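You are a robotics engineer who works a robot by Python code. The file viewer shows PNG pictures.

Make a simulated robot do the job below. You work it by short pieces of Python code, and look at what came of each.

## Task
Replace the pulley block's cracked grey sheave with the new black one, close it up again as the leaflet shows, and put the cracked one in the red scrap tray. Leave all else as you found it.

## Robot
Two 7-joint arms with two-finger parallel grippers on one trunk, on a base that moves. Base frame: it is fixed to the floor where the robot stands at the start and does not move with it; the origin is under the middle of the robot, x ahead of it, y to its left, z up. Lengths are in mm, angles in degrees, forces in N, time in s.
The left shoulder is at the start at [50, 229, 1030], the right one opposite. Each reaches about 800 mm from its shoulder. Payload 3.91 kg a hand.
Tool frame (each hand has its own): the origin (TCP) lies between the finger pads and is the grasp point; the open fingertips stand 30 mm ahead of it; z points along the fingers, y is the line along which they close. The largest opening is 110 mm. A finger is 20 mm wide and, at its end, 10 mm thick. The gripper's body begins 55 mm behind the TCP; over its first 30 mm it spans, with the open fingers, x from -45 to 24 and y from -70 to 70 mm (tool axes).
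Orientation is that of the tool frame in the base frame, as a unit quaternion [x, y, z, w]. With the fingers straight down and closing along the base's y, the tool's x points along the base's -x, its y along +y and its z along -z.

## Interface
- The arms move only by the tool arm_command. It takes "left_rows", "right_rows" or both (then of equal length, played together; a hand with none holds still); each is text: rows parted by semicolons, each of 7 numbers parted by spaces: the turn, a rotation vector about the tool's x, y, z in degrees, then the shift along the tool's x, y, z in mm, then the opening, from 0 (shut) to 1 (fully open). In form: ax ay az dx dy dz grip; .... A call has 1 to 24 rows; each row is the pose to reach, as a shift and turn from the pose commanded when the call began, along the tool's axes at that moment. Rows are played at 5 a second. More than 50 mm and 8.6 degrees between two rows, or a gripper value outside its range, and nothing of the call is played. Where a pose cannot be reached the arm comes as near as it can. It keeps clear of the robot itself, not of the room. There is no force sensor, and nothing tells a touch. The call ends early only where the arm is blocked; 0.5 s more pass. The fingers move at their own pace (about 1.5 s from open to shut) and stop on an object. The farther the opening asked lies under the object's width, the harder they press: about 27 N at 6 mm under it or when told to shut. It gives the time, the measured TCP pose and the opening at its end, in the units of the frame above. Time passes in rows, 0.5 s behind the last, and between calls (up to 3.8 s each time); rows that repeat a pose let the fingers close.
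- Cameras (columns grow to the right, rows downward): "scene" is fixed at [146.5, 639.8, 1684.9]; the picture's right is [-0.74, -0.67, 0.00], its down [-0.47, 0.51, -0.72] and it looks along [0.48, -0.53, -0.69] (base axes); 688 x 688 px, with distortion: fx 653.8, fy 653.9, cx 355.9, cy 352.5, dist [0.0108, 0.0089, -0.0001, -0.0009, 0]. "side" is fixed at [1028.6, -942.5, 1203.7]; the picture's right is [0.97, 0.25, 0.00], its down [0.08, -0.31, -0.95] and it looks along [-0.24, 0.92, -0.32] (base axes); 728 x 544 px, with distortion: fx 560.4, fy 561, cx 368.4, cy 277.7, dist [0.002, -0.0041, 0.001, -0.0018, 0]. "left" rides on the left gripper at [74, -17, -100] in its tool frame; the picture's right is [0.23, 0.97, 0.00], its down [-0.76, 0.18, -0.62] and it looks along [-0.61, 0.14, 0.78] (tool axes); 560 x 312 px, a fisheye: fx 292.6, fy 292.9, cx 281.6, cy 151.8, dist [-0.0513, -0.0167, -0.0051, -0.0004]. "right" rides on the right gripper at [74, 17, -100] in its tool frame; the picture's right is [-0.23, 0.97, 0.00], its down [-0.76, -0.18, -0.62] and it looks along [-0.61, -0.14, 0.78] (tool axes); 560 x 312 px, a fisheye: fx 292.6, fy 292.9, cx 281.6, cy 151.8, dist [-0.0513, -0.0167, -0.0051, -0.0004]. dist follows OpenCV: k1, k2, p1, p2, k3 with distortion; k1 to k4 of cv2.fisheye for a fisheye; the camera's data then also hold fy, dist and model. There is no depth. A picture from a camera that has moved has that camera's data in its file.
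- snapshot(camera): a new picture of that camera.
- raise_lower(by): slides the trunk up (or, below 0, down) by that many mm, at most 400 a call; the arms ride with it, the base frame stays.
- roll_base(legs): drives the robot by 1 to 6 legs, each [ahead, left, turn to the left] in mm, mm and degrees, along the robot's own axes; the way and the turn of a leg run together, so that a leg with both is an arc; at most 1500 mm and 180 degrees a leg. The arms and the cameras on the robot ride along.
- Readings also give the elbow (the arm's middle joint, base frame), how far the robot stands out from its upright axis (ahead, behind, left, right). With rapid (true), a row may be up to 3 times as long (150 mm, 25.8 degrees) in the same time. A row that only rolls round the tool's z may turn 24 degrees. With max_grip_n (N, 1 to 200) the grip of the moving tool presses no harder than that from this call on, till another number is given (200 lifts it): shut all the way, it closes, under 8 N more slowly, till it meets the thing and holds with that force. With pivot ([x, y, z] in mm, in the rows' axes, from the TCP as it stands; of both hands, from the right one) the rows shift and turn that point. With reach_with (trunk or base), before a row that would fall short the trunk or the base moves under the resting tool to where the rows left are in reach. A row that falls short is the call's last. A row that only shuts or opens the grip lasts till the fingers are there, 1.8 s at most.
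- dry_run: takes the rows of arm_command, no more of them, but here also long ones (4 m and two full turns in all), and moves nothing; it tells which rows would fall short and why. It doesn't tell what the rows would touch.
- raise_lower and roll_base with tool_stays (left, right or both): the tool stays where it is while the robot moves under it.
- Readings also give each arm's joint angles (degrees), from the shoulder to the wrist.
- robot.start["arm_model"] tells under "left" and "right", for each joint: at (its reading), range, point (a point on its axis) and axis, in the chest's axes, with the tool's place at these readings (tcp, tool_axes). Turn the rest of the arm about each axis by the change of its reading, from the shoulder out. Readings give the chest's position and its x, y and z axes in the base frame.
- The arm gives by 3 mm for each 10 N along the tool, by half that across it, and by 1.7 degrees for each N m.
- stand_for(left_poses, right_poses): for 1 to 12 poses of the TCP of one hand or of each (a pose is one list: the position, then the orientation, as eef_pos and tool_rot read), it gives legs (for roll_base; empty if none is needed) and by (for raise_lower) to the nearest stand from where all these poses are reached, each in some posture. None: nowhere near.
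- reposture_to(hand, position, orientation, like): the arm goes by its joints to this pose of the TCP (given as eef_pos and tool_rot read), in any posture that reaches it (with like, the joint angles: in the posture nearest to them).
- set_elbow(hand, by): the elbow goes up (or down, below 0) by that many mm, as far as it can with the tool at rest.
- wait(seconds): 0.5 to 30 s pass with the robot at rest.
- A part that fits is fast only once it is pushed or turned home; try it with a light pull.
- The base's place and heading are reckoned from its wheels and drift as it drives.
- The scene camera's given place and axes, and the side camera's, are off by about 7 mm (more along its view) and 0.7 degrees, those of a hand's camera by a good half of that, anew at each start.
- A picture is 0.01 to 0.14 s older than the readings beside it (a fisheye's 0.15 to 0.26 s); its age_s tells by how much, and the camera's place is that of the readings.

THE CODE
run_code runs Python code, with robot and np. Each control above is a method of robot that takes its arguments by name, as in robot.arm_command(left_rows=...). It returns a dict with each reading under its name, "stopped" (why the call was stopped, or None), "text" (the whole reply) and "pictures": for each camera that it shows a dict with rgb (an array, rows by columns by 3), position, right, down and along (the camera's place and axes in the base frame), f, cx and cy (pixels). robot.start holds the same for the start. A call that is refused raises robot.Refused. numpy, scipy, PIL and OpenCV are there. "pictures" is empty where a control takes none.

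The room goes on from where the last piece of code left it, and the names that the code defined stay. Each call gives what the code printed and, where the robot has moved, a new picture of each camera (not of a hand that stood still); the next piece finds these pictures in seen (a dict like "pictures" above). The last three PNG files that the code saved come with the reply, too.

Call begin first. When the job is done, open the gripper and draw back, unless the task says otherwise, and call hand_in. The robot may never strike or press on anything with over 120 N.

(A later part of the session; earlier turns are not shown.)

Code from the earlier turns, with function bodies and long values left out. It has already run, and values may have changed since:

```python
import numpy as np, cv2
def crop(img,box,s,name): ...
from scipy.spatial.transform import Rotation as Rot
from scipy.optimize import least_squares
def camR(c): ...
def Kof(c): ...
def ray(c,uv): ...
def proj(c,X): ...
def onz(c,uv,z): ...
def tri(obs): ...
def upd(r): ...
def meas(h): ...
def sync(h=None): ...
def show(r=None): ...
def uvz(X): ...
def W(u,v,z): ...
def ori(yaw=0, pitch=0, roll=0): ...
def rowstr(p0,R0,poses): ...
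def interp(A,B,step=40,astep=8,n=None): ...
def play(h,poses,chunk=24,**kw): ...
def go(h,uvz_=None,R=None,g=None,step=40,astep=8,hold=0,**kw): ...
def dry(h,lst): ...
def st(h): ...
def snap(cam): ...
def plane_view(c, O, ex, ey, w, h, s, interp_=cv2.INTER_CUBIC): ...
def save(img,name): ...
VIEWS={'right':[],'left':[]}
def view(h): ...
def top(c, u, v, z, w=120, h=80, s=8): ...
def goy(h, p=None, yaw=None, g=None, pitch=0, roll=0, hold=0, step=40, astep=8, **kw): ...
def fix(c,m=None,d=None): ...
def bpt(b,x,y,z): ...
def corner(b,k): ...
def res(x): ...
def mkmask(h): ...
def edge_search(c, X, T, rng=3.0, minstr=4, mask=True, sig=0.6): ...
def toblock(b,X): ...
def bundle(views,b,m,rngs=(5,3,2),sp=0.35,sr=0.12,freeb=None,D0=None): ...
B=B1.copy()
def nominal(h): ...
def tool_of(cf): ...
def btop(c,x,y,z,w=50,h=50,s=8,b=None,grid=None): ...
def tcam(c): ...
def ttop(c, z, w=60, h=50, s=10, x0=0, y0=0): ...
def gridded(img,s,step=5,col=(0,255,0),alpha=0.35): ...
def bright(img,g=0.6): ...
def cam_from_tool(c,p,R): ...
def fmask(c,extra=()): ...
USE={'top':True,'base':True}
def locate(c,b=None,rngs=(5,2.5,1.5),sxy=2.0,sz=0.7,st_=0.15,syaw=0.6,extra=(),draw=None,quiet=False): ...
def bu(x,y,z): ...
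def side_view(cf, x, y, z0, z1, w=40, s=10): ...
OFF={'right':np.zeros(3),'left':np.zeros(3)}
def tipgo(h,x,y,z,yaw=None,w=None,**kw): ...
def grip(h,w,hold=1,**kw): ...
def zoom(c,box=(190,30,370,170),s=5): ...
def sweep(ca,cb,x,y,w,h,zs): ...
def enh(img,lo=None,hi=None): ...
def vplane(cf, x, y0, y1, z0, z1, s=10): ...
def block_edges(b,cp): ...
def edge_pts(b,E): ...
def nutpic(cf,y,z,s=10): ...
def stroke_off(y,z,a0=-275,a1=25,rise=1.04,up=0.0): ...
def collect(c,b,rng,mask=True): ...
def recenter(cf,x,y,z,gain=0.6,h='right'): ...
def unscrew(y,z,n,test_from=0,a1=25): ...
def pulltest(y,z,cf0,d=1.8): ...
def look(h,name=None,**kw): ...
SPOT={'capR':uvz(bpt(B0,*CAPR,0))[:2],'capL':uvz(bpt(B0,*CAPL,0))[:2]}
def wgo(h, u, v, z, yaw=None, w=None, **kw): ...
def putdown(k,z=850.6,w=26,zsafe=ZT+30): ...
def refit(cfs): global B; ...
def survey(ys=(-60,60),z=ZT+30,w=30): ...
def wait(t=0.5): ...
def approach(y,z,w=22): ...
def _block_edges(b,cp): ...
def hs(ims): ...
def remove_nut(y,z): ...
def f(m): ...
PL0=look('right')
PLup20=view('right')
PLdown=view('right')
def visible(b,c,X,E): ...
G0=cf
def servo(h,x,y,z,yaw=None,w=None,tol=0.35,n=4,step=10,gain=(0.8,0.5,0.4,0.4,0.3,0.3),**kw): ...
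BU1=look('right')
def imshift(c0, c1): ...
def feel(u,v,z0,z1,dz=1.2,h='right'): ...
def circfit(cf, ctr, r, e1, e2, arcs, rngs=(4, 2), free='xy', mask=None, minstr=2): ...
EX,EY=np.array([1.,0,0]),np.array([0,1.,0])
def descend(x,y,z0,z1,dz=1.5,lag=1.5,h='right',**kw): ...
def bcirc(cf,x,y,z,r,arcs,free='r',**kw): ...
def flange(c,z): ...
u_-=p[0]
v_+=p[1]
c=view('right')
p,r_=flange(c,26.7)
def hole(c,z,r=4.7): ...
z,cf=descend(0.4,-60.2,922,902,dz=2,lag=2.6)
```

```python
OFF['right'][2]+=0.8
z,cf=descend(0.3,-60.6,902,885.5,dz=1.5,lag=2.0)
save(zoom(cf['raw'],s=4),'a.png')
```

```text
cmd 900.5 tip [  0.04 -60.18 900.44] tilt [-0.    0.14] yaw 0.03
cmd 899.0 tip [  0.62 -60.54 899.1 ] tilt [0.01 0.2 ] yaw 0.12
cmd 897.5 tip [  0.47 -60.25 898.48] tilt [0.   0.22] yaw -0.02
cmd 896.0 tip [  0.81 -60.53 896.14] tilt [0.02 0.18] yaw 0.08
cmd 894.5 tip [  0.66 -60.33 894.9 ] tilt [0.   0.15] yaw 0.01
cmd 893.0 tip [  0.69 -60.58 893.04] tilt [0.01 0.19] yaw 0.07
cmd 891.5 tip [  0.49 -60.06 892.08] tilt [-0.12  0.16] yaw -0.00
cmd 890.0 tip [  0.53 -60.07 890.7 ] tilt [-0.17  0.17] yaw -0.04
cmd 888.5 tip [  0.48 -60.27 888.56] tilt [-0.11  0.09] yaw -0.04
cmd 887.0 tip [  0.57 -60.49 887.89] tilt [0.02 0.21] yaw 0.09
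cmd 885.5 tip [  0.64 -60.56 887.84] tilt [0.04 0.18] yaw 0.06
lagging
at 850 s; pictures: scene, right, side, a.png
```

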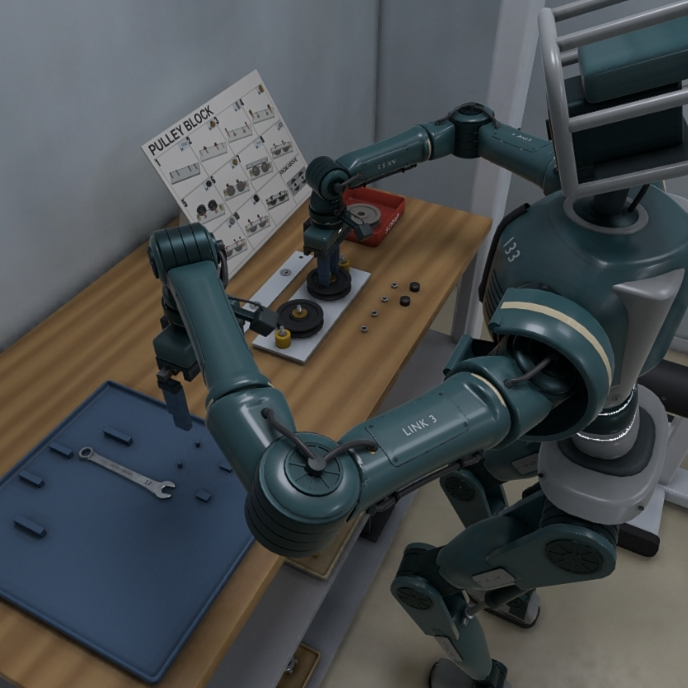

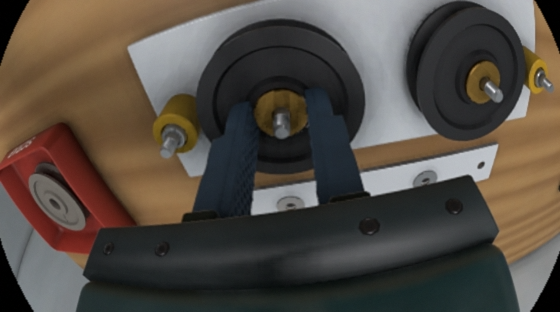

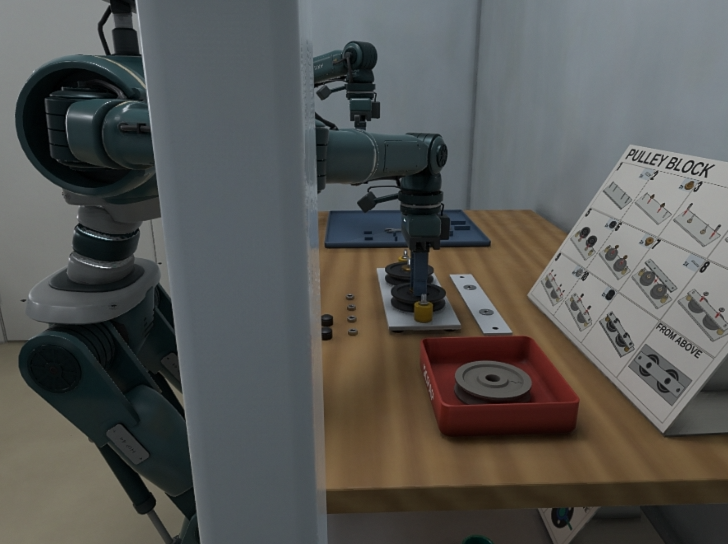

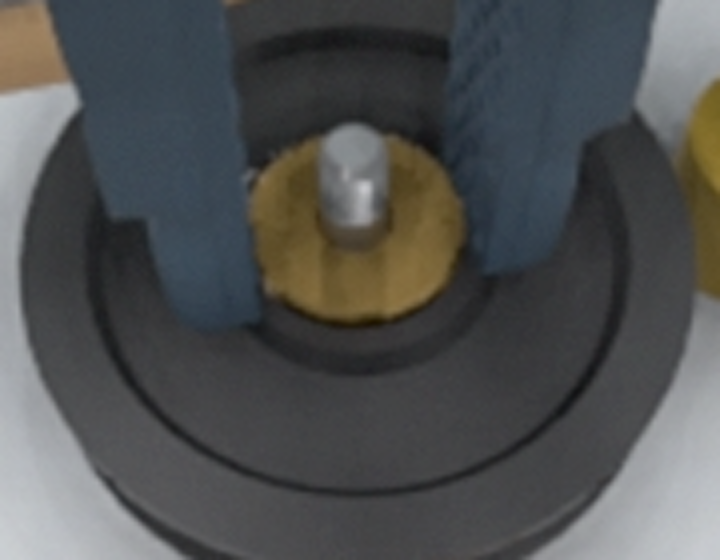

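```python
tipgo('right',0.3,-60.6,888.2,step=1,hold=1); grip('right',38,hold=2); tipgo('right',0,-60,915,step=5); tipgo('right',0,-60,933,w=80,hold=3); F0=look('right')
save(np.hstack([gridded(bright(btop(c,0,-60,890.9,44,44,11),.7),11,2,alpha=.2) for c in (F0,G0)]),'b.png')
# model of the loose plate: same as the block's top plate, lying on the bench
BP=B.copy(); BP[0:3]=(932,-299.5,1.0); BP[5]=854.9
def locplate(c,bp,**kw):
    old=dict(USE); USE.update(top=True,base=False)
    try: return locate(c,b=bp,**kw)
    finally: USE.update(old)
ims=[];PV=[]
for y in (-60,60):
    wgo('right',935,-299.5+y-10,915,1,hold=2); wgo('right',935,-299.5+y-10,880,1,step=15,hold=3); c=view('right'); cf=locplate(c,BP,sxy=3,syaw=1); PV.append(cf); st('right')
    ims.append(gridded(enh(btop(cf,0,y,856.9,34,34,14,b=BP)),14,2,alpha=.2))
    wgo('right',935,-299.5+y-10,915,1)
save(np.hstack(ims),'a.png')
```

```text
loc tip [  1.01 -61.47 932.11] yaw -0.04 tilt [0.01 0.13] off [ 0.8  -2.12  0.9 ] n 37 / 37 med 0.10 sd [0.47 0.4  0.33]
  loc tip [  1.61 -70.61 881.55] yaw 0.10 tilt [0.   0.11] off [-0.16 -0.63  1.55] n 58 / 58 med 0.06 sd [0.39 0.33 0.41]
right t 857.0 uvz [ 934.61 -369.25  911.  ] err [-0.39  0.25  1.  ] rerr [0.   0.   0.11] w 80.1 q [85.2, 19.0, -91.0, 52.5, -91.9, 85.2, -147.6]
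  loc tip [  2.46  49.7  882.5 ] yaw -0.06 tilt [-0.01 -0.14] off [-1.4  -0.19  2.5 ] n 64 / 64 med 0.08 sd [0.22 0.4  0.31]
right t 860.1 uvz [ 933.61 -248.7   912.  ] err [-1.39  0.8   2.  ] rerr [0.   0.   0.11] w 80.1 q [85.3, 0.4, -91.1, 38.1, -92.0, 85.6, -143.3]
at 861 s; pictures: scene, right, side, b.png, a.png
```

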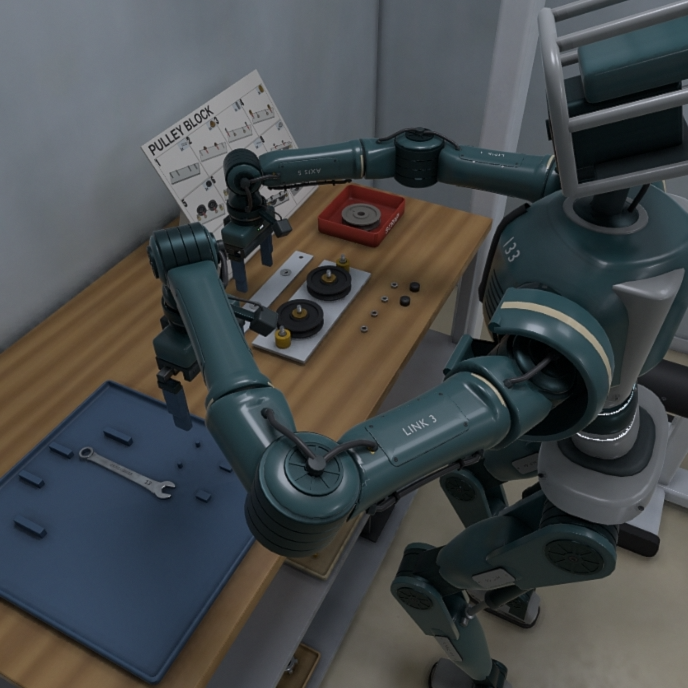

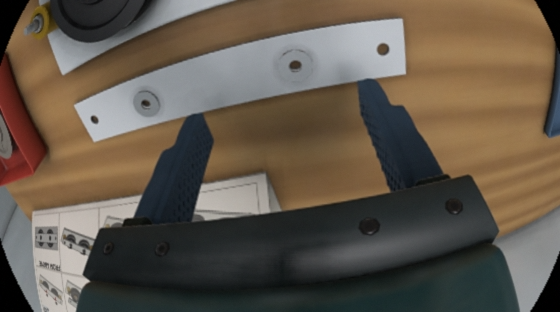

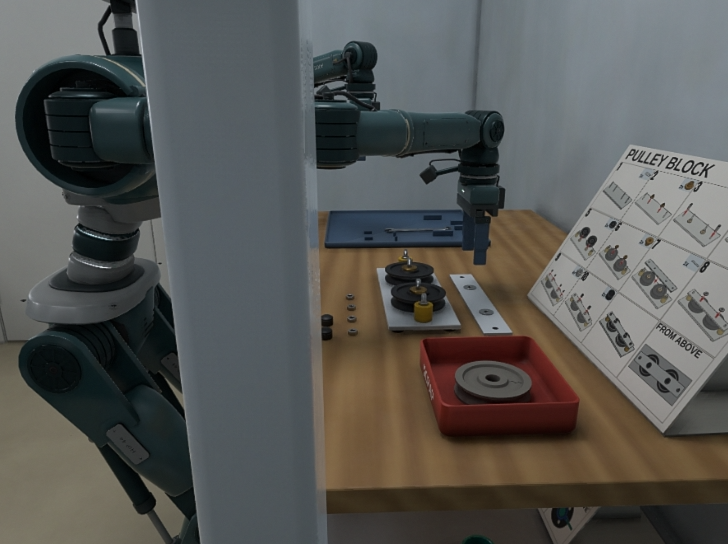

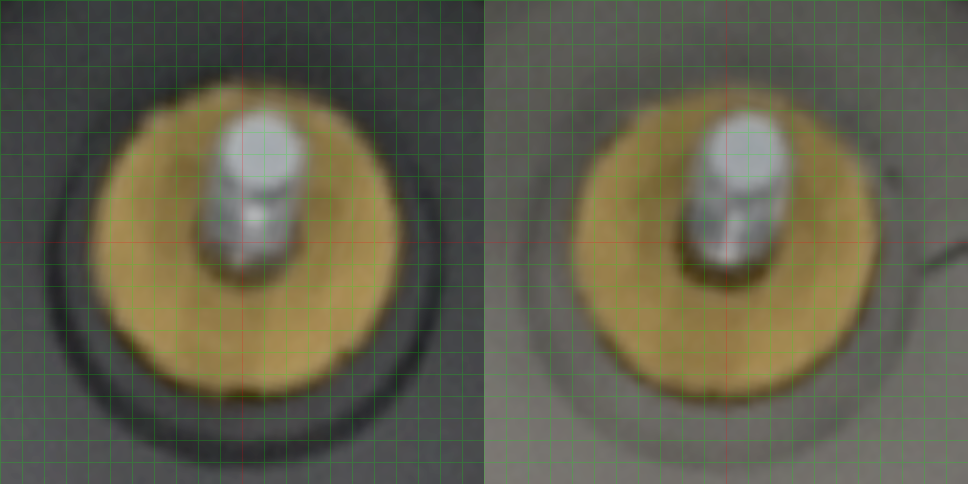

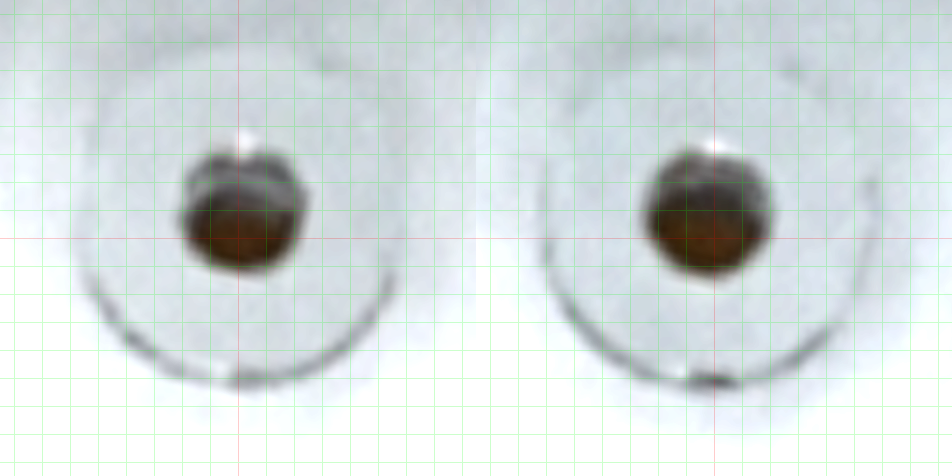

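```python
px=bpt(BP,1,0,0)-bpt(BP,0,0,0); py=bpt(BP,0,1,0)-bpt(BP,0,0,0)
def pcirc(cf,x,y,z,r,bp=None,arcs=[(0,360)]):
    bp=BP if bp is None else bp
    p,r_,inf=circfit(cf,bpt(bp,x,y,z),r,px,py,arcs,free='r',rngs=(4,2,2)); print('   circ',toblock(bp,p)[0],'r %.2f'%r_,inf); return toblock(bp,p)[0]
for cf,ys in zip(PV,((-123.3,-60,60),(123.3,60,-60))):
    for y in ys: pcirc(cf,1,y,854.9+(2 if abs(y)<100 else 0),4.5)
save(np.vstack([gridded(bright(btop(cf,0,y,854.9,140,60,9,b=BP),1.3),9,2,alpha=.2) for cf,y in zip(PV,(-80,80))]),'a.png')
```

```text
circ [   0.11 -123.38  854.9 ] r 4.55 (120, 120, 0.08)
   circ [  1.95 -60.37 856.9 ] r 4.40 (120, 120, 0.13)
   circ [  1.5  59.7 856.9] r 4.17 (101, 120, 0.12)
   circ [  0.12 123.4  854.9 ] r 4.59 (120, 120, 0.04)
   circ [  1.74  60.41 856.9 ] r 4.38 (120, 120, 0.08)
   circ [  1.77 -59.63 856.9 ] r 4.09 (90, 120, 0.12)
at 861 s; pictures: a.png
```

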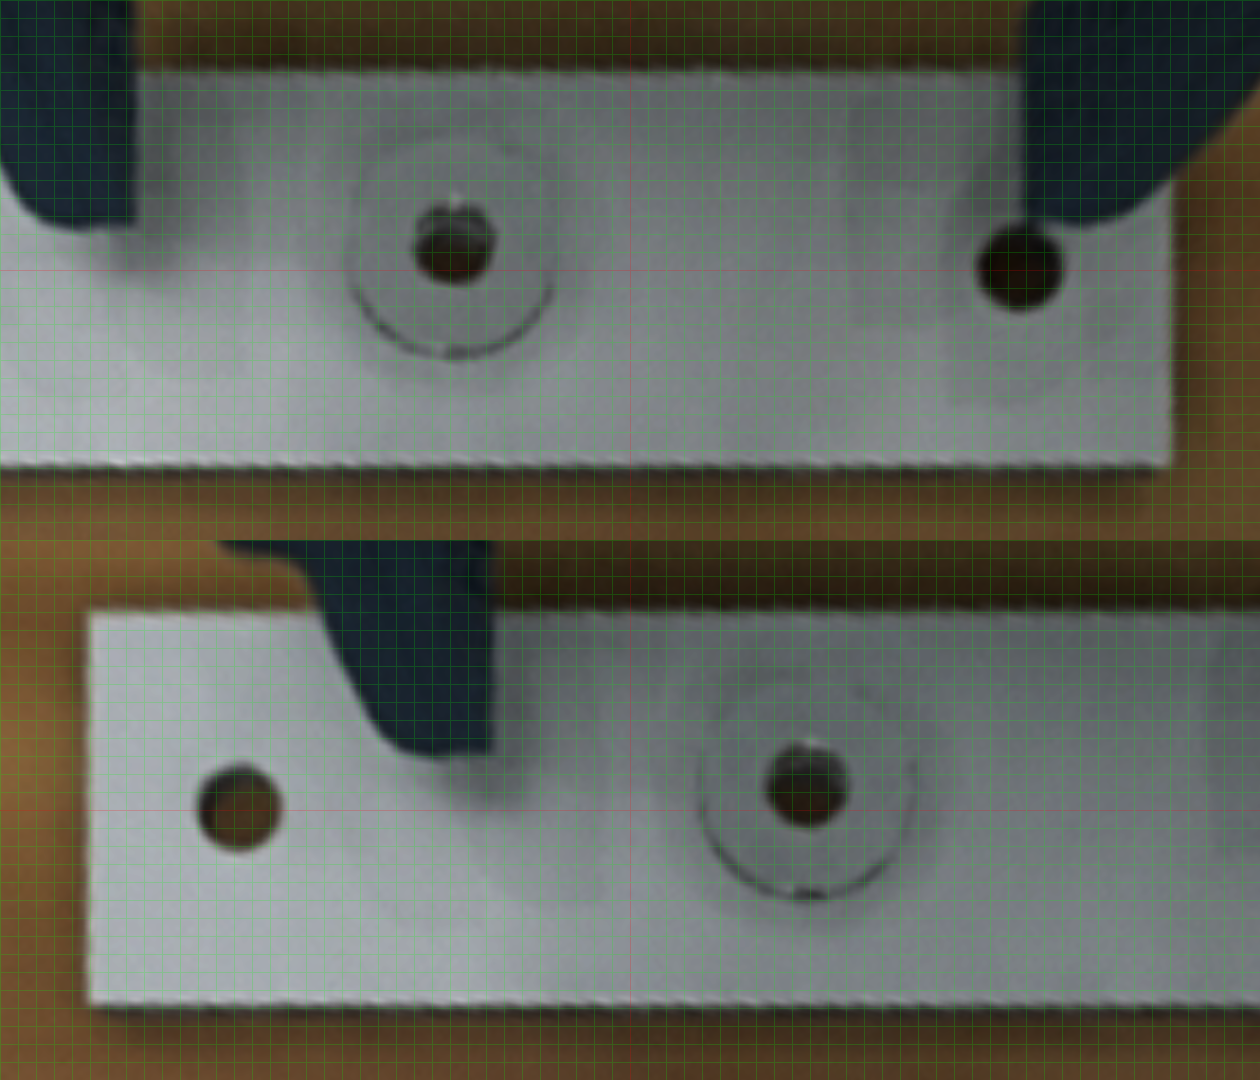

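```python
i0=[i for i,c in enumerate(VIEWS['right']) if c is PLup20][0]
seq=[PL0['raw'],PLup14,PLup20,VIEWS['right'][i0+1],PLdown]
save(np.vstack([np.hstack([gridded(ttop(c,22.6,50,30,5.5,x0=x0),5.5,5,alpha=.25) for c in seq]) for x0 in (-60,55)]),'a.png')
for c in seq:
    print(circfit(tcam(c),np.array([60,0,22.6]),11.7,EX,EY,[(100,260)],free='r'))
```

```text
(array([61.2, -0.6, 22.6]), np.float64(12.010811066043114), (50, 54, 0.11))
(array([61.05, -0.29, 22.6 ]), np.float64(12.107971540185973), (50, 54, 0.07))
(array([61.02, -0.29, 22.6 ]), np.float64(12.028272777065471), (50, 54, 0.05))
(array([61.02, -0.33, 22.6 ]), np.float64(12.009138435063266), (50, 54, 0.06))
(array([61.01, -0.3 , 22.6 ]), np.float64(11.856487970985006), (50, 54, 0.07))
at 861 s; pictures: a.png
```

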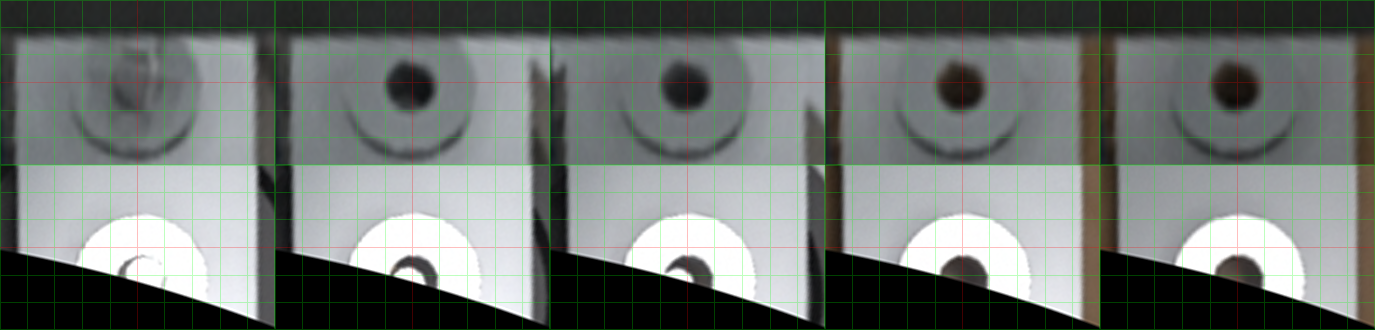

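```python
BBLOCK=B.copy(); OFFB=OFF['right'].copy()
B=BP.copy(); USE.update(top=True,base=False); OFF['right']=np.array([-1.0,-0.3,2.0]); ZP=854.9
tipgo('right',1.7,60.4,880,0,w=34,hold=2)
cf=servo('right',1.7,60.4,ZP+6,n=4,tol=0.4)
z,cf=descend(1.7,60.4,ZP+3,ZP-1.6,dz=0.8,lag=1.6)
save(np.hstack([gridded(enh(ttop(cf,28,44,44,12)),12,2,alpha=.2),zoom(cf['raw'],(215,50,345,182),4)]),'a.png')
```

```text
loc tip [  3.41  62.8  859.68] yaw 0.12 tilt [-0.1   0.08] off [0.72 2.08 0.78] n 56 / 56 med 0.07 sd [0.39 0.46 0.67]
  loc tip [  0.78  58.48 862.1 ] yaw 0.01 tilt [-0.07  0.06] off [-0.51 -0.32  2.22] n 69 / 70 med 0.07 sd [0.18 0.34 0.3 ]
  loc tip [  0.73  60.01 861.81] yaw -0.04 tilt [-0.09 -0.07] off [-1.03  0.3   2.53] n 64 / 68 med 0.06 sd [0.2  0.36 0.33]
  loc tip [  1.37  60.55 861.02] yaw 0.08 tilt [-0.07  0.01] off [-0.8   0.65  2.11] n 65 / 70 med 0.10 sd [0.19 0.34 0.31]
cmd 857.1 tip [  1.02  60.05 857.83] tilt [-0.07  0.14] yaw 0.14
cmd 856.3 tip [  0.95  60.17 857.18] tilt [-0.06  0.15] yaw 0.14
cmd 855.5 tip [  1.54  59.35 856.06] tilt [-0.09  0.09] yaw 0.05
cmd 854.7 tip [  1.3   59.39 856.15] tilt [-0.01  0.13] yaw 0.13
cmd 853.9 tip [  1.53  59.63 855.85] tilt [-0.09 -0.03] yaw 0.07
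lagging
at 868 s; pictures: scene, right, side, a.png
```

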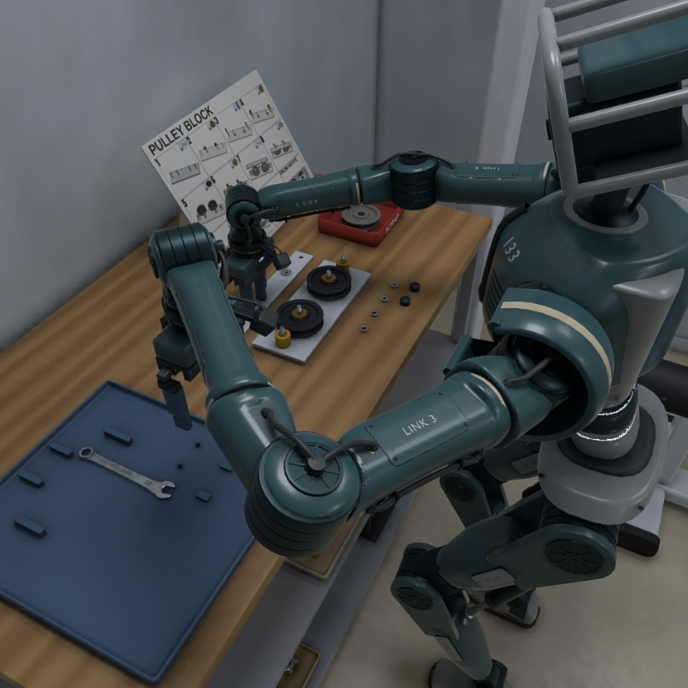

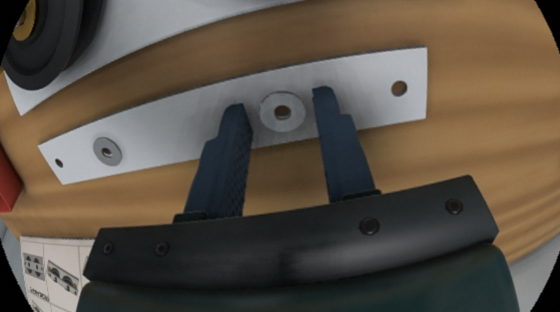

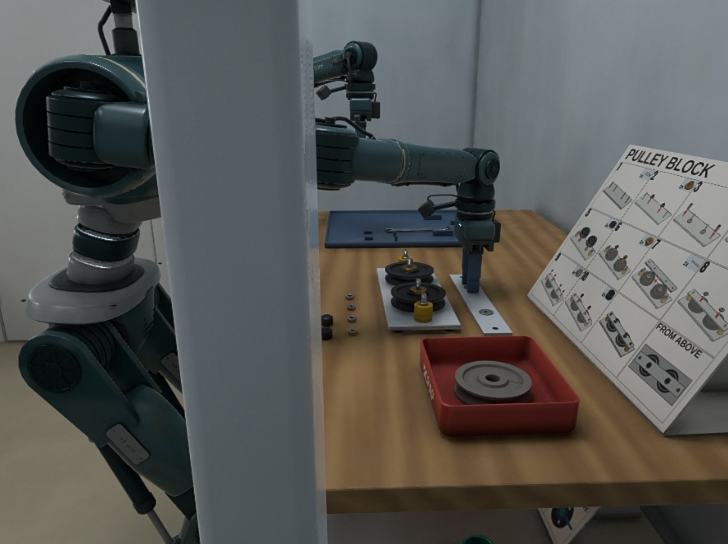

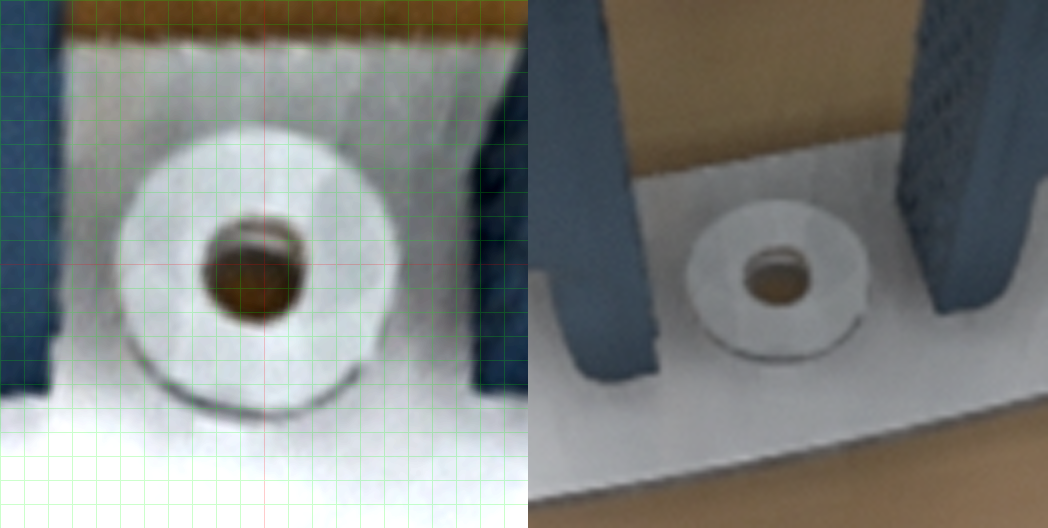

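```python
z,cf=descend(1.7,60.7,853.9,853.2,dz=0.7,lag=5)
tipgo('right',1.7,60.7,854.6,step=1,hold=1)
grip('right',0,hold=4,max_grip_n=14); st('right'); c0=look('right')
tipgo('right',1.7,60.7,860,step=1,hold=2); st('right'); c1=look('right')
save(hs([zoom(c['raw'],(215,50,345,182),4) for c in (c0,c1)]),'a.png')
```

```text
cmd 853.2 tip [  1.39  59.5  856.02] tilt [-0.07 -0.01] yaw 0.13
right t 871.2 uvz [ 933.14 -239.38  884.6 ] err [ 0.   -0.1   1.99] rerr [-0.1   0.13  0.11] w 21.8 q [82.7, -2.8, -92.0, 33.5, -92.7, 83.0, -144.6]
  loc tip [  2.14  60.55 855.41] yaw 0.04 tilt [-0.04 -0.2 ] off [-0.03  0.47  2.8 ] n 67 / 71 med 0.07 sd [0.2  0.35 0.33]
right t 872.9 uvz [ 932.79 -238.45  888.9 ] err [-0.35  0.84  0.89] rerr [-0.1   0.13  0.11] w 21.6 q [83.1, -2.5, -91.9, 34.3, -92.6, 83.4, -144.1]
  loc tip [  1.52  60.47 859.75] yaw 0.09 tilt [-0.02 -0.08] off [-0.66  0.31  1.73] n 68 / 74 med 0.07 sd [0.19 0.34 0.32]
at 873 s; pictures: scene, right, side, a.png
```

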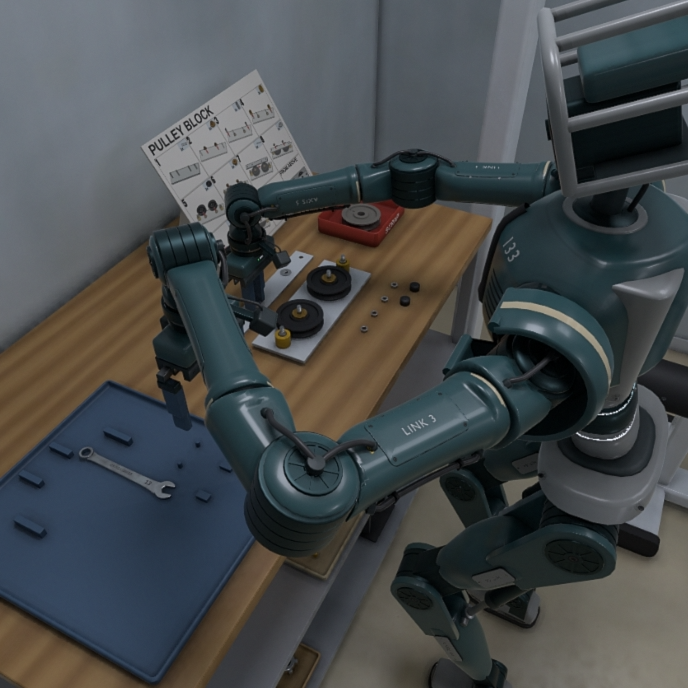

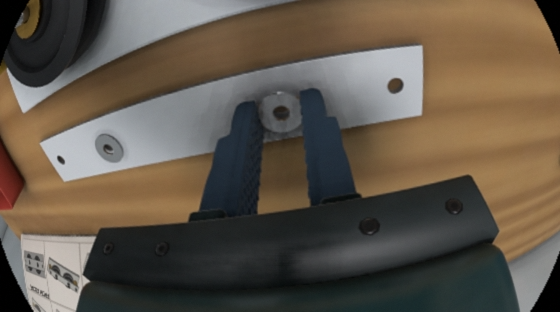

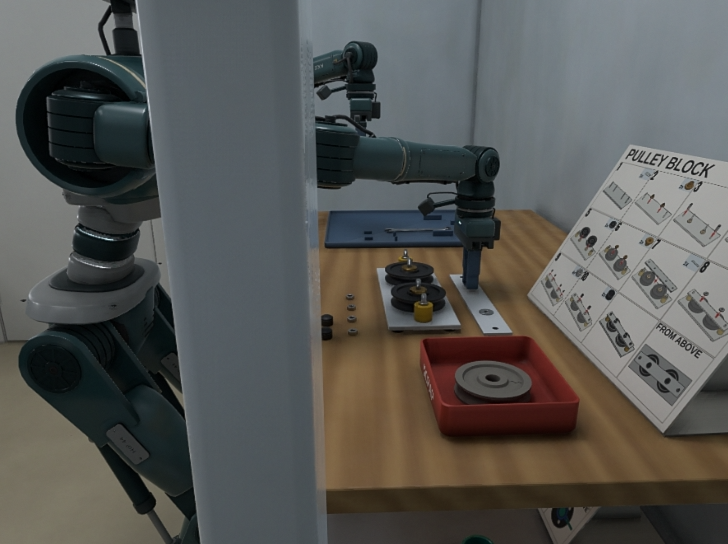

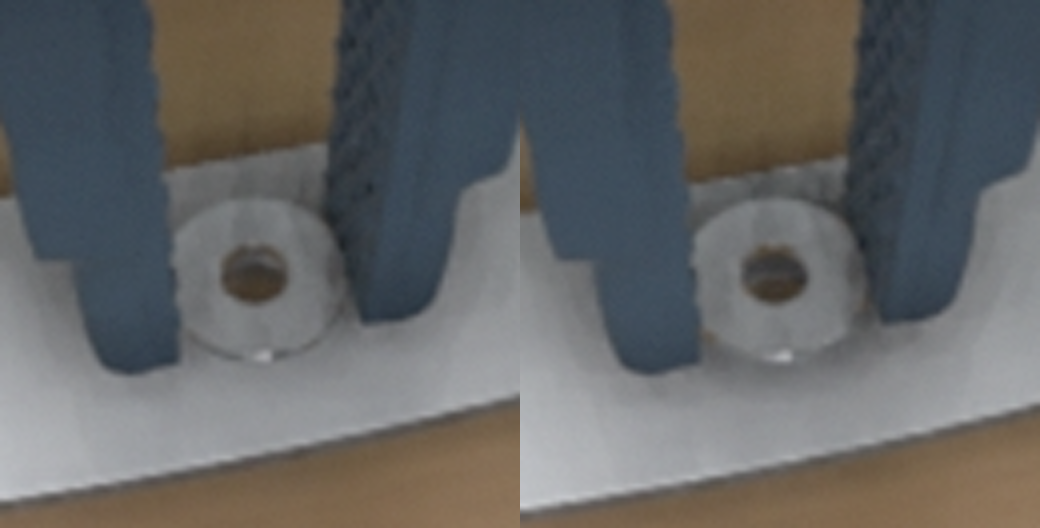

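```python
def wlay(x,y):
    tipgo('right',x,y,860,step=8,hold=2); cf=servo('right',x,y,858.5,n=2,tol=0.6,quiet=True)
    z,cf=descend(x,y,857,854.6,dz=1.2,lag=5)
    grip('right',32,hold=2); tipgo('right',x,y,866,step=3,hold=1)
wlay(0,26); cA=look('right')
tipgo('right',1.9,-60.4,866,w=34,step=20,hold=2)
cf=servo('right',1.9,-60.4,ZP+6,n=4,tol=0.4)
z,cf=descend(1.9,-60.4,ZP+3,ZP-1.4,dz=0.9,lag=1.8)
save(np.hstack([zoom(cA['raw'],(215,50,345,182),4),gridded(enh(ttop(cf,28,44,44,12)),12,2,alpha=.2)]),'a.png')
```

```text
cmd 855.8 tip [ -0.19  25.87 856.73] tilt [0.02 0.07] yaw 0.22
cmd 854.6 tip [ -0.2   25.87 856.13] tilt [0.03 0.08] yaw 0.23
  loc tip [ -0.51  26.41 864.86] yaw 0.20 tilt [-0.01 -0.01] off [-0.76  0.35  1.32] n 76 / 78 med 0.08 sd [0.16 0.4  0.19]
  loc tip [  3.35 -61.49 858.91] yaw 0.13 tilt [0.01 0.01] off [ 1.21 -1.13  0.47] n 55 / 58 med 0.09 sd [0.59 0.39 0.64]
  loc tip [  0.78 -59.67 861.19] yaw 0.04 tilt [ 0.05 -0.05] off [-0.24 -0.17  1.16] n 71 / 71 med 0.10 sd [0.26 0.32 0.3 ]
  loc tip [  1.48 -60.14 861.79] yaw 0.12 tilt [0.04 0.06] off [-0.08 -0.33  1.9 ] n 59 / 64 med 0.09 sd [0.35 0.34 0.33]
  loc tip [  2.61 -60.02 861.02] yaw 0.12 tilt [0.03 0.02] off [ 0.88 -0.08  1.49] n 55 / 61 med 0.08 sd [0.55 0.38 0.6 ]
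cmd 857.0 tip [  0.81 -59.71 858.81] tilt [ 0.03 -0.02] yaw 0.07
lagging
at 885 s; pictures: scene, right, side, a.png
```

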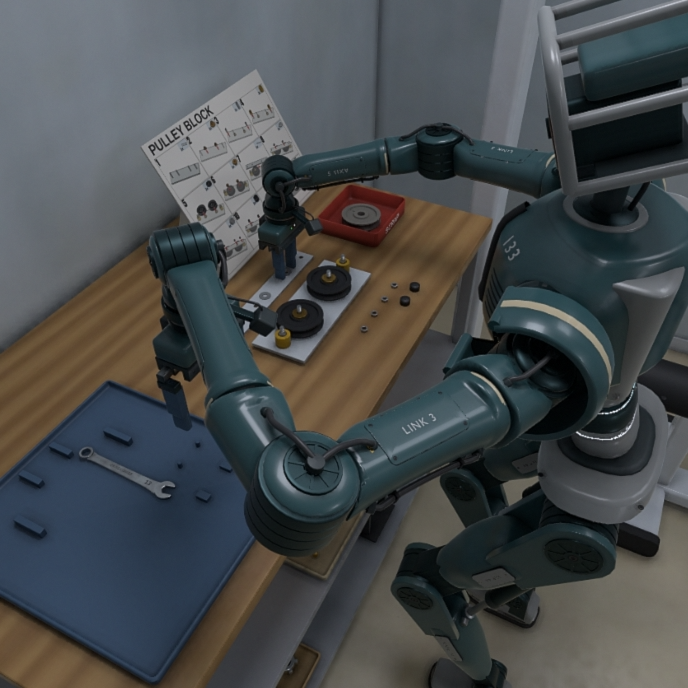

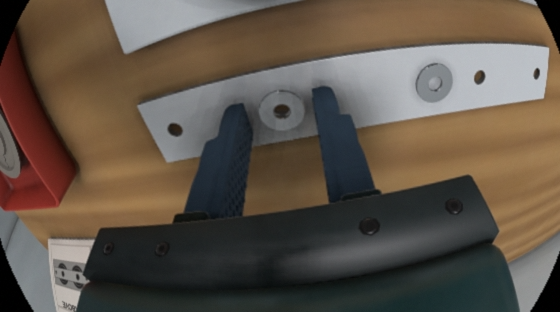

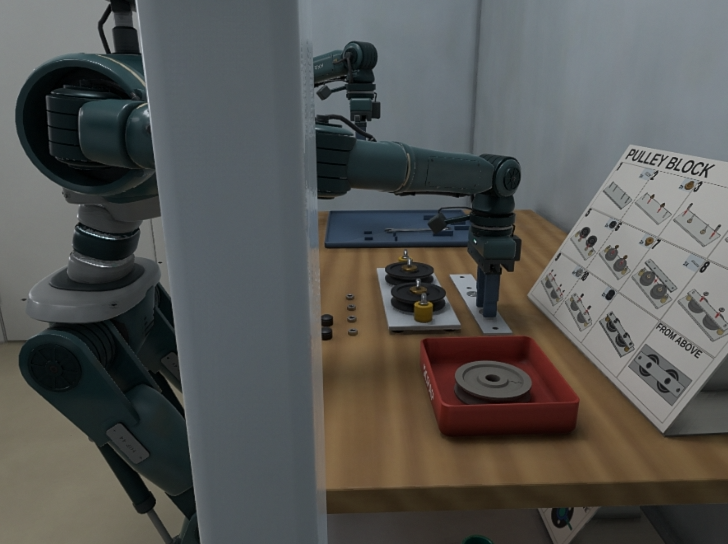

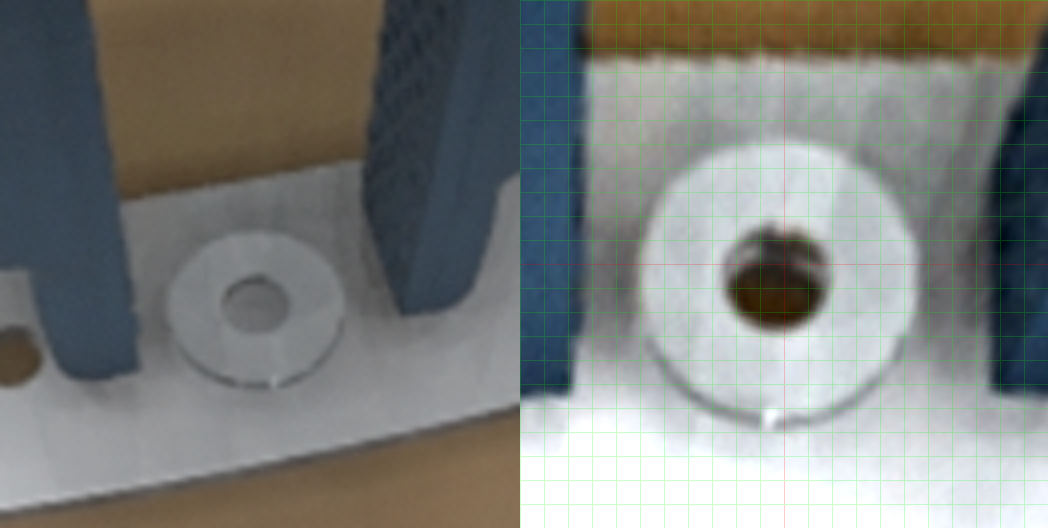

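```python
z,cf=descend(1.9,-60.4,857,852.8,dz=1.05,lag=5)
tipgo('right',1.9,-60.4,854.2,step=1,hold=1)
grip('right',0,hold=4); st('right'); c0=look('right')
tipgo('right',1.9,-60.4,860,step=1,hold=2); st('right'); c1=look('right')
save(hs([zoom(c['raw'],(215,50,345,182),4) for c in (c0,c1)]),'a.png')
```

```text
cmd 856.0 tip [  0.71 -59.42 858.64] tilt [ 0.03 -0.03] yaw 0.07
cmd 854.9 tip [  0.61 -59.32 857.73] tilt [ 0.02 -0.01] yaw 0.09
cmd 853.9 tip [  0.54 -59.27 856.97] tilt [ 0.02 -0.03] yaw 0.09
cmd 852.8 tip [  0.51 -59.12 857.04] tilt [-0.11 -0.12] yaw 0.02
right t 890.6 uvz [ 935.33 -356.63  885.5 ] err [0.56 2.77 2.67] rerr [-0.1   0.13  0.11] w 21.8 q [83.5, 17.0, -93.7, 50.4, -91.2, 81.7, -147.4]
  loc tip [  0.4  -59.09 856.77] yaw 0.01 tilt [-0.07 -0.07] off [-1.29  0.87  3.94] n 76 / 77 med 0.08 sd [0.24 0.31 0.3 ]
right t 892.3 uvz [ 933.67 -358.02  890.9 ] err [-1.1   1.38  2.27] rerr [-0.1   0.13  0.11] w 21.8 q [84.0, 17.2, -93.6, 50.9, -91.1, 82.2, -147.1]
  loc tip [  0.89 -59.3  861.24] yaw -0.00 tilt [ 0.02 -0.06] off [-0.85  0.66  2.61] n 75 / 76 med 0.13 sd [0.25 0.32 0.28]
at 892 s; pictures: scene, right, side, a.png
```

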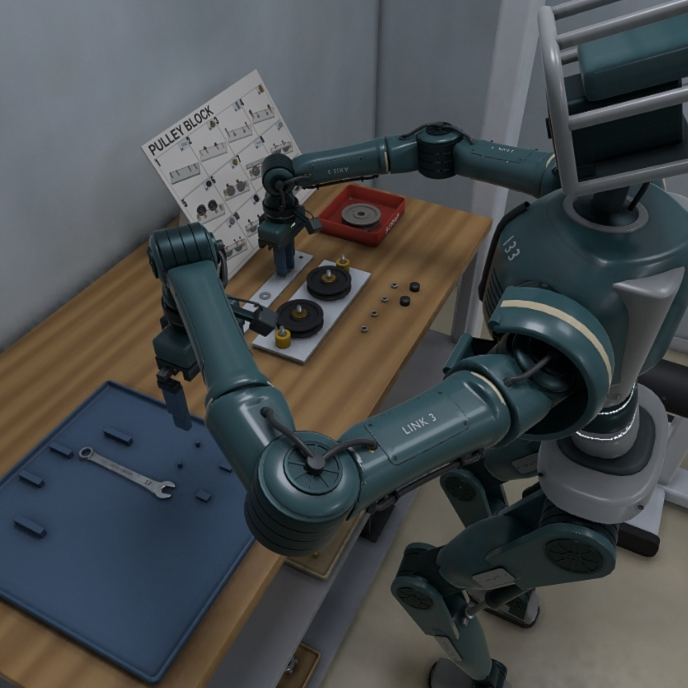

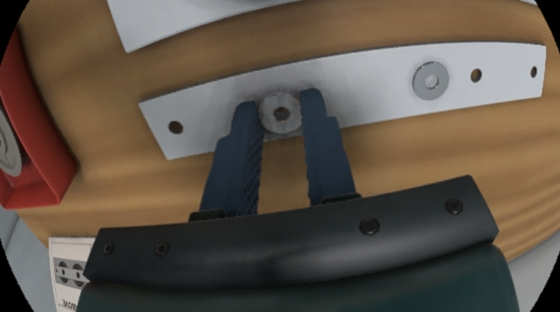

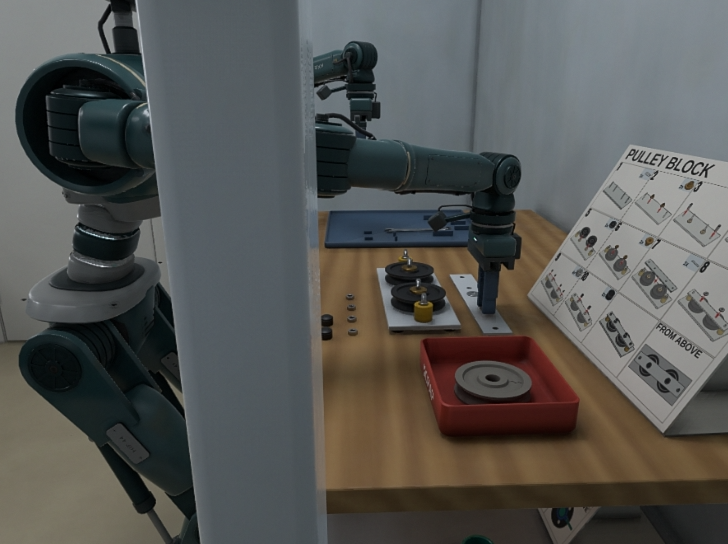

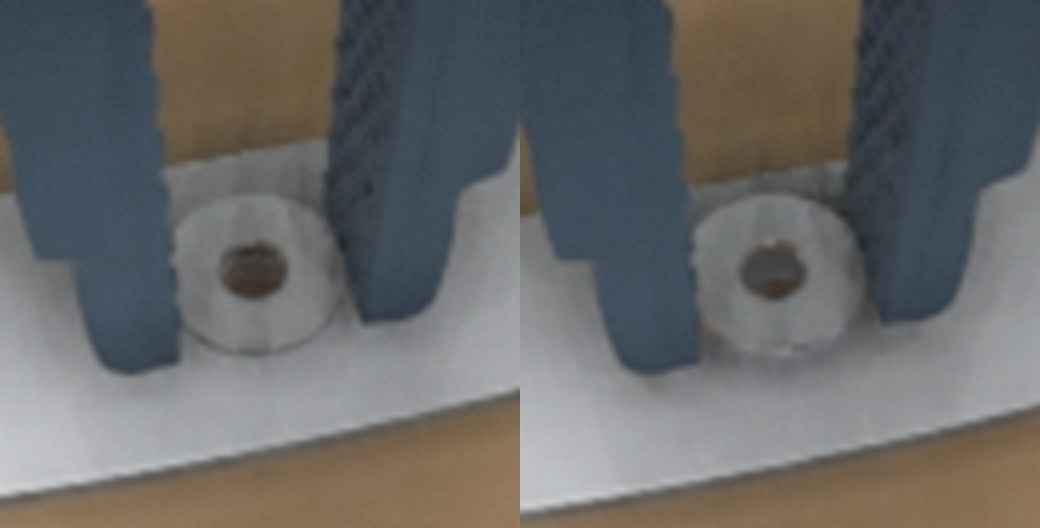

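```python
wlay(0,-26); cA=look('right')
# no near-edge points for the loose plate: they bias the height
def collect(c,b,rng,mask=True):
    E=block_edges(b,c['position']) if (rng<1.3 and USE.get('near',True)) else _block_edges(b,c['position'])
    X,T=edge_pts(b,E)
    ok,uv,n=edge_search(c,X,T,rng,mask=mask); ok&=visible(b,c,X,E)
    return E[ok],uv[ok],n[ok]
USE['near']=False
tipgo('right',0,0,885,w=58,step=10,hold=2,max_grip_n=200)
cf=servo('right',0,0,885,n=3,tol=0.5); PA=cf
for y in (-123.3,-60.3,-26,26,60.3,123.3): pcirc(cf,0,y,854.9+(2 if abs(y)<40 else 0),4.5)
goy('right',None,B[2]-90,hold=2)
cf=servo('right',0,0,862,n=3,tol=0.5); st('right')
```

```text
cmd 855.8 tip [ -0.48 -26.08 856.87] tilt [ 0.05 -0.02] yaw 0.05
cmd 854.6 tip [ -0.48 -26.17 856.06] tilt [ 0.06 -0.02] yaw 0.06
  loc tip [  0.22 -26.43 863.24] yaw 0.06 tilt [ 0.02 -0.06] off [-0.33 -0.27 -0.51] n 78 / 78 med 0.09 sd [0.25 0.41 0.15]
  loc tip [  0.35   0.64 884.41] yaw 0.08 tilt [-0.06 -0.05] off [-0.18  0.8   1.66] n 75 / 75 med 0.08 sd [0.23 0.45 0.13]
  loc tip [  0.35   0.49 884.38] yaw 0.09 tilt [-0.05 -0.04] off [0.09 1.16 1.16] n 75 / 75 med 0.07 sd [0.23 0.45 0.13]
  loc tip [ -0.27  -0.63 885.45] yaw 0.11 tilt [-0.06 -0.06] off [-0.34  0.29  1.92] n 75 / 75 med 0.06 sd [0.23 0.45 0.13]
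   circ [   0.08 -123.16  854.9 ] r 4.49 (120, 120, 0.05)
   circ [  0.16 -60.05 854.9 ] r 4.56 (120, 120, 0.04)
   circ [  0.53 -26.11 856.9 ] r 4.78 (120, 120, 0.18)
   circ [  0.07  26.06 856.9 ] r 4.74 (118, 120, 0.18)
   circ [  0.16  60.23 854.9 ] r 4.68 (120, 120, 0.04)
   circ [  0.17 123.26 854.9 ] r 4.56 (120, 120, 0.04)
  loc tip [ -0.79  -0.13 862.77] yaw -89.86 tilt [-0.04 -0.04] off [-0.88  0.77  2.24] n 69 / 69 med 0.12 sd [0.61 1.91 0.25]
  loc tip [ -0.43  -0.53 861.88] yaw -89.84 tilt [-0.04 -0.04] off [-1.14  0.27  1.96] n 68 / 68 med 0.09 sd [0.61 1.91 0.25]
  loc tip [  0.62  -0.93 862.04] yaw -89.90 tilt [-0.03 -0.04] off [-0.29 -0.38  2.06] n 68 / 68 med 0.10 sd [0.61 1.91 0.24]
right t 906.6 uvz [ 932.68 -300.78  891.4 ] err [-0.26 -0.77  1.42] rerr [-0.16  0.02  0.07] w 57.8 q [83.7, 8.7, -93.0, 45.5, -91.6, 82.9, -54.1]
at 907 s; pictures: scene, right, side
```

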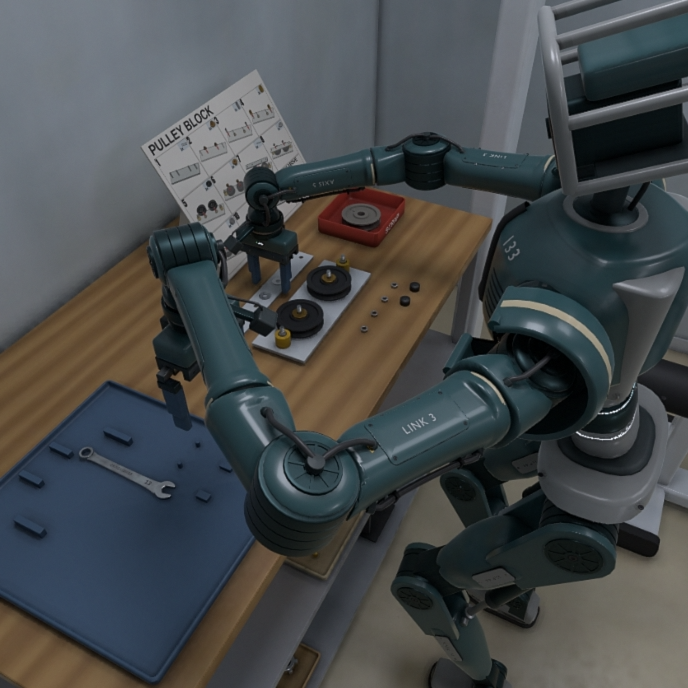

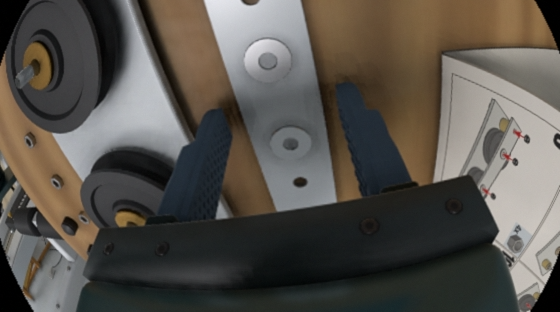

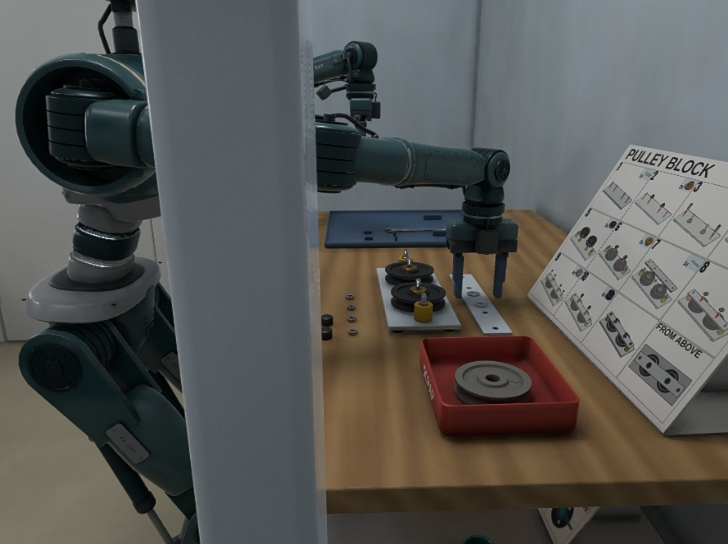

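```python
tipgo('right',0,4.5,856,step=3,hold=2); z,cf=descend(0,4.5,853,849.4,dz=0.9,lag=1.5)
tipgo('right',0,4.5,849.9,step=1,hold=1)
grip('right',0,hold=3); st('right'); PG0=look('right')
tipgo('right',0,4.5,858,step=1.5); tipgo('right',0,4.5,926,step=7,hold=3); PG1=view('right'); st('right')
def plate_in_hand(c):
    tc=tcam(c); mk=fmask(c); x=np.array([4.5,0,25.2,0,0])  # centre x,y,z ; yaw, pitch (deg)
    def frame(x):
        R=Rot.from_euler('zy',[x[3],x[4]],degrees=True); return lambda p:R.apply(p)+np.array([-x[0],x[1],x[2]])
    t=np.linspace(-66,62,60); th=np.radians(np.arange(0,360,8.))
    Pp=np.vstack([np.c_[t,0*t+s*22.06,0*t] for s in (1,-1)]+[np.c_[s*60.15+4.56*np.cos(th),4.56*np.sin(th),0*th] for s in (1,-1)])
    T=np.vstack([np.tile([1.,0,0],(120,1))]+[np.c_[-np.sin(th),np.cos(th),0*th]]*2)
    for rng in (5,3,2):
        ok,uv,n=edge_search(tc,frame(x)(Pp),T,rng,mask=False)
        u0=proj(tc,frame(x)(Pp)); m=mk[np.clip(u0[:,1].astype(int),0,311),np.clip(u0[:,0].astype(int),0,559)]>0; m[120:]=True; ok&=m
        s=least_squares(lambda x:np.r_[((proj(tc,frame(x)(Pp[ok]))-uv[ok])*n[ok]).sum(1),x[4]/0.6,(x[2]-25.3)/3],x,loss='cauchy',f_scale=0.4); x=s.x
    print('plate in hand: centre',np.array([-x[0],x[1],x[2]]),'yaw %.2f pitch %.2f'%tuple(x[3:]),'n',ok[:120].sum(),ok[120:165].sum(),ok[165:].sum(),'med %.2f'%np.median(abs(s.fun)))
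    return frame(x)
plate_in_hand(PG0['raw']); PF=plate_in_hand(PG1)
```

```text
cmd 852.1 tip [  0.57   3.99 853.5 ] tilt [-0.02 -0.01] yaw -89.88
cmd 851.2 tip [ -0.54   4.71 852.16] tilt [-0.02 -0.01] yaw -89.88
cmd 850.3 tip [ -0.25   4.71 851.27] tilt [-0.02 -0.02] yaw -89.86
cmd 849.4 tip [ -0.23   4.68 851.18] tilt [-0.05  0.01] yaw -89.89
lagging
right t 912.4 uvz [ 932.33 -295.98  879.6 ] err [-0.54 -0.47  1.72] rerr [-0.09 -0.07  0.16] w 43.6 q [82.7, 7.9, -93.3, 44.5, -92.0, 81.8, -54.2]
  loc tip [ -0.62   3.72 848.79] yaw -89.77 tilt [ 0.03 -0.04] off [-1.57 -0.26  0.91] n 24 / 24 med 0.06 sd [0.64 1.91 0.7 ]
right t 916.7 uvz [ 933.48 -294.55  955.5 ] err [0.62 0.96 1.52] rerr [-0.07  0.09  0.16] w 43.6 q [89.5, 9.2, -91.1, 47.5, -89.5, 88.9, -52.9]
plate in hand: centre [-3.25 -0.27 26.62] yaw 0.21 pitch 0.08 n 62 29 45 med 0.09
plate in hand: centre [-3.23 -0.23 26.47] yaw 0.19 pitch 0.09 n 61 29 43 med 0.10
at 917 s; pictures: scene, right, side
```

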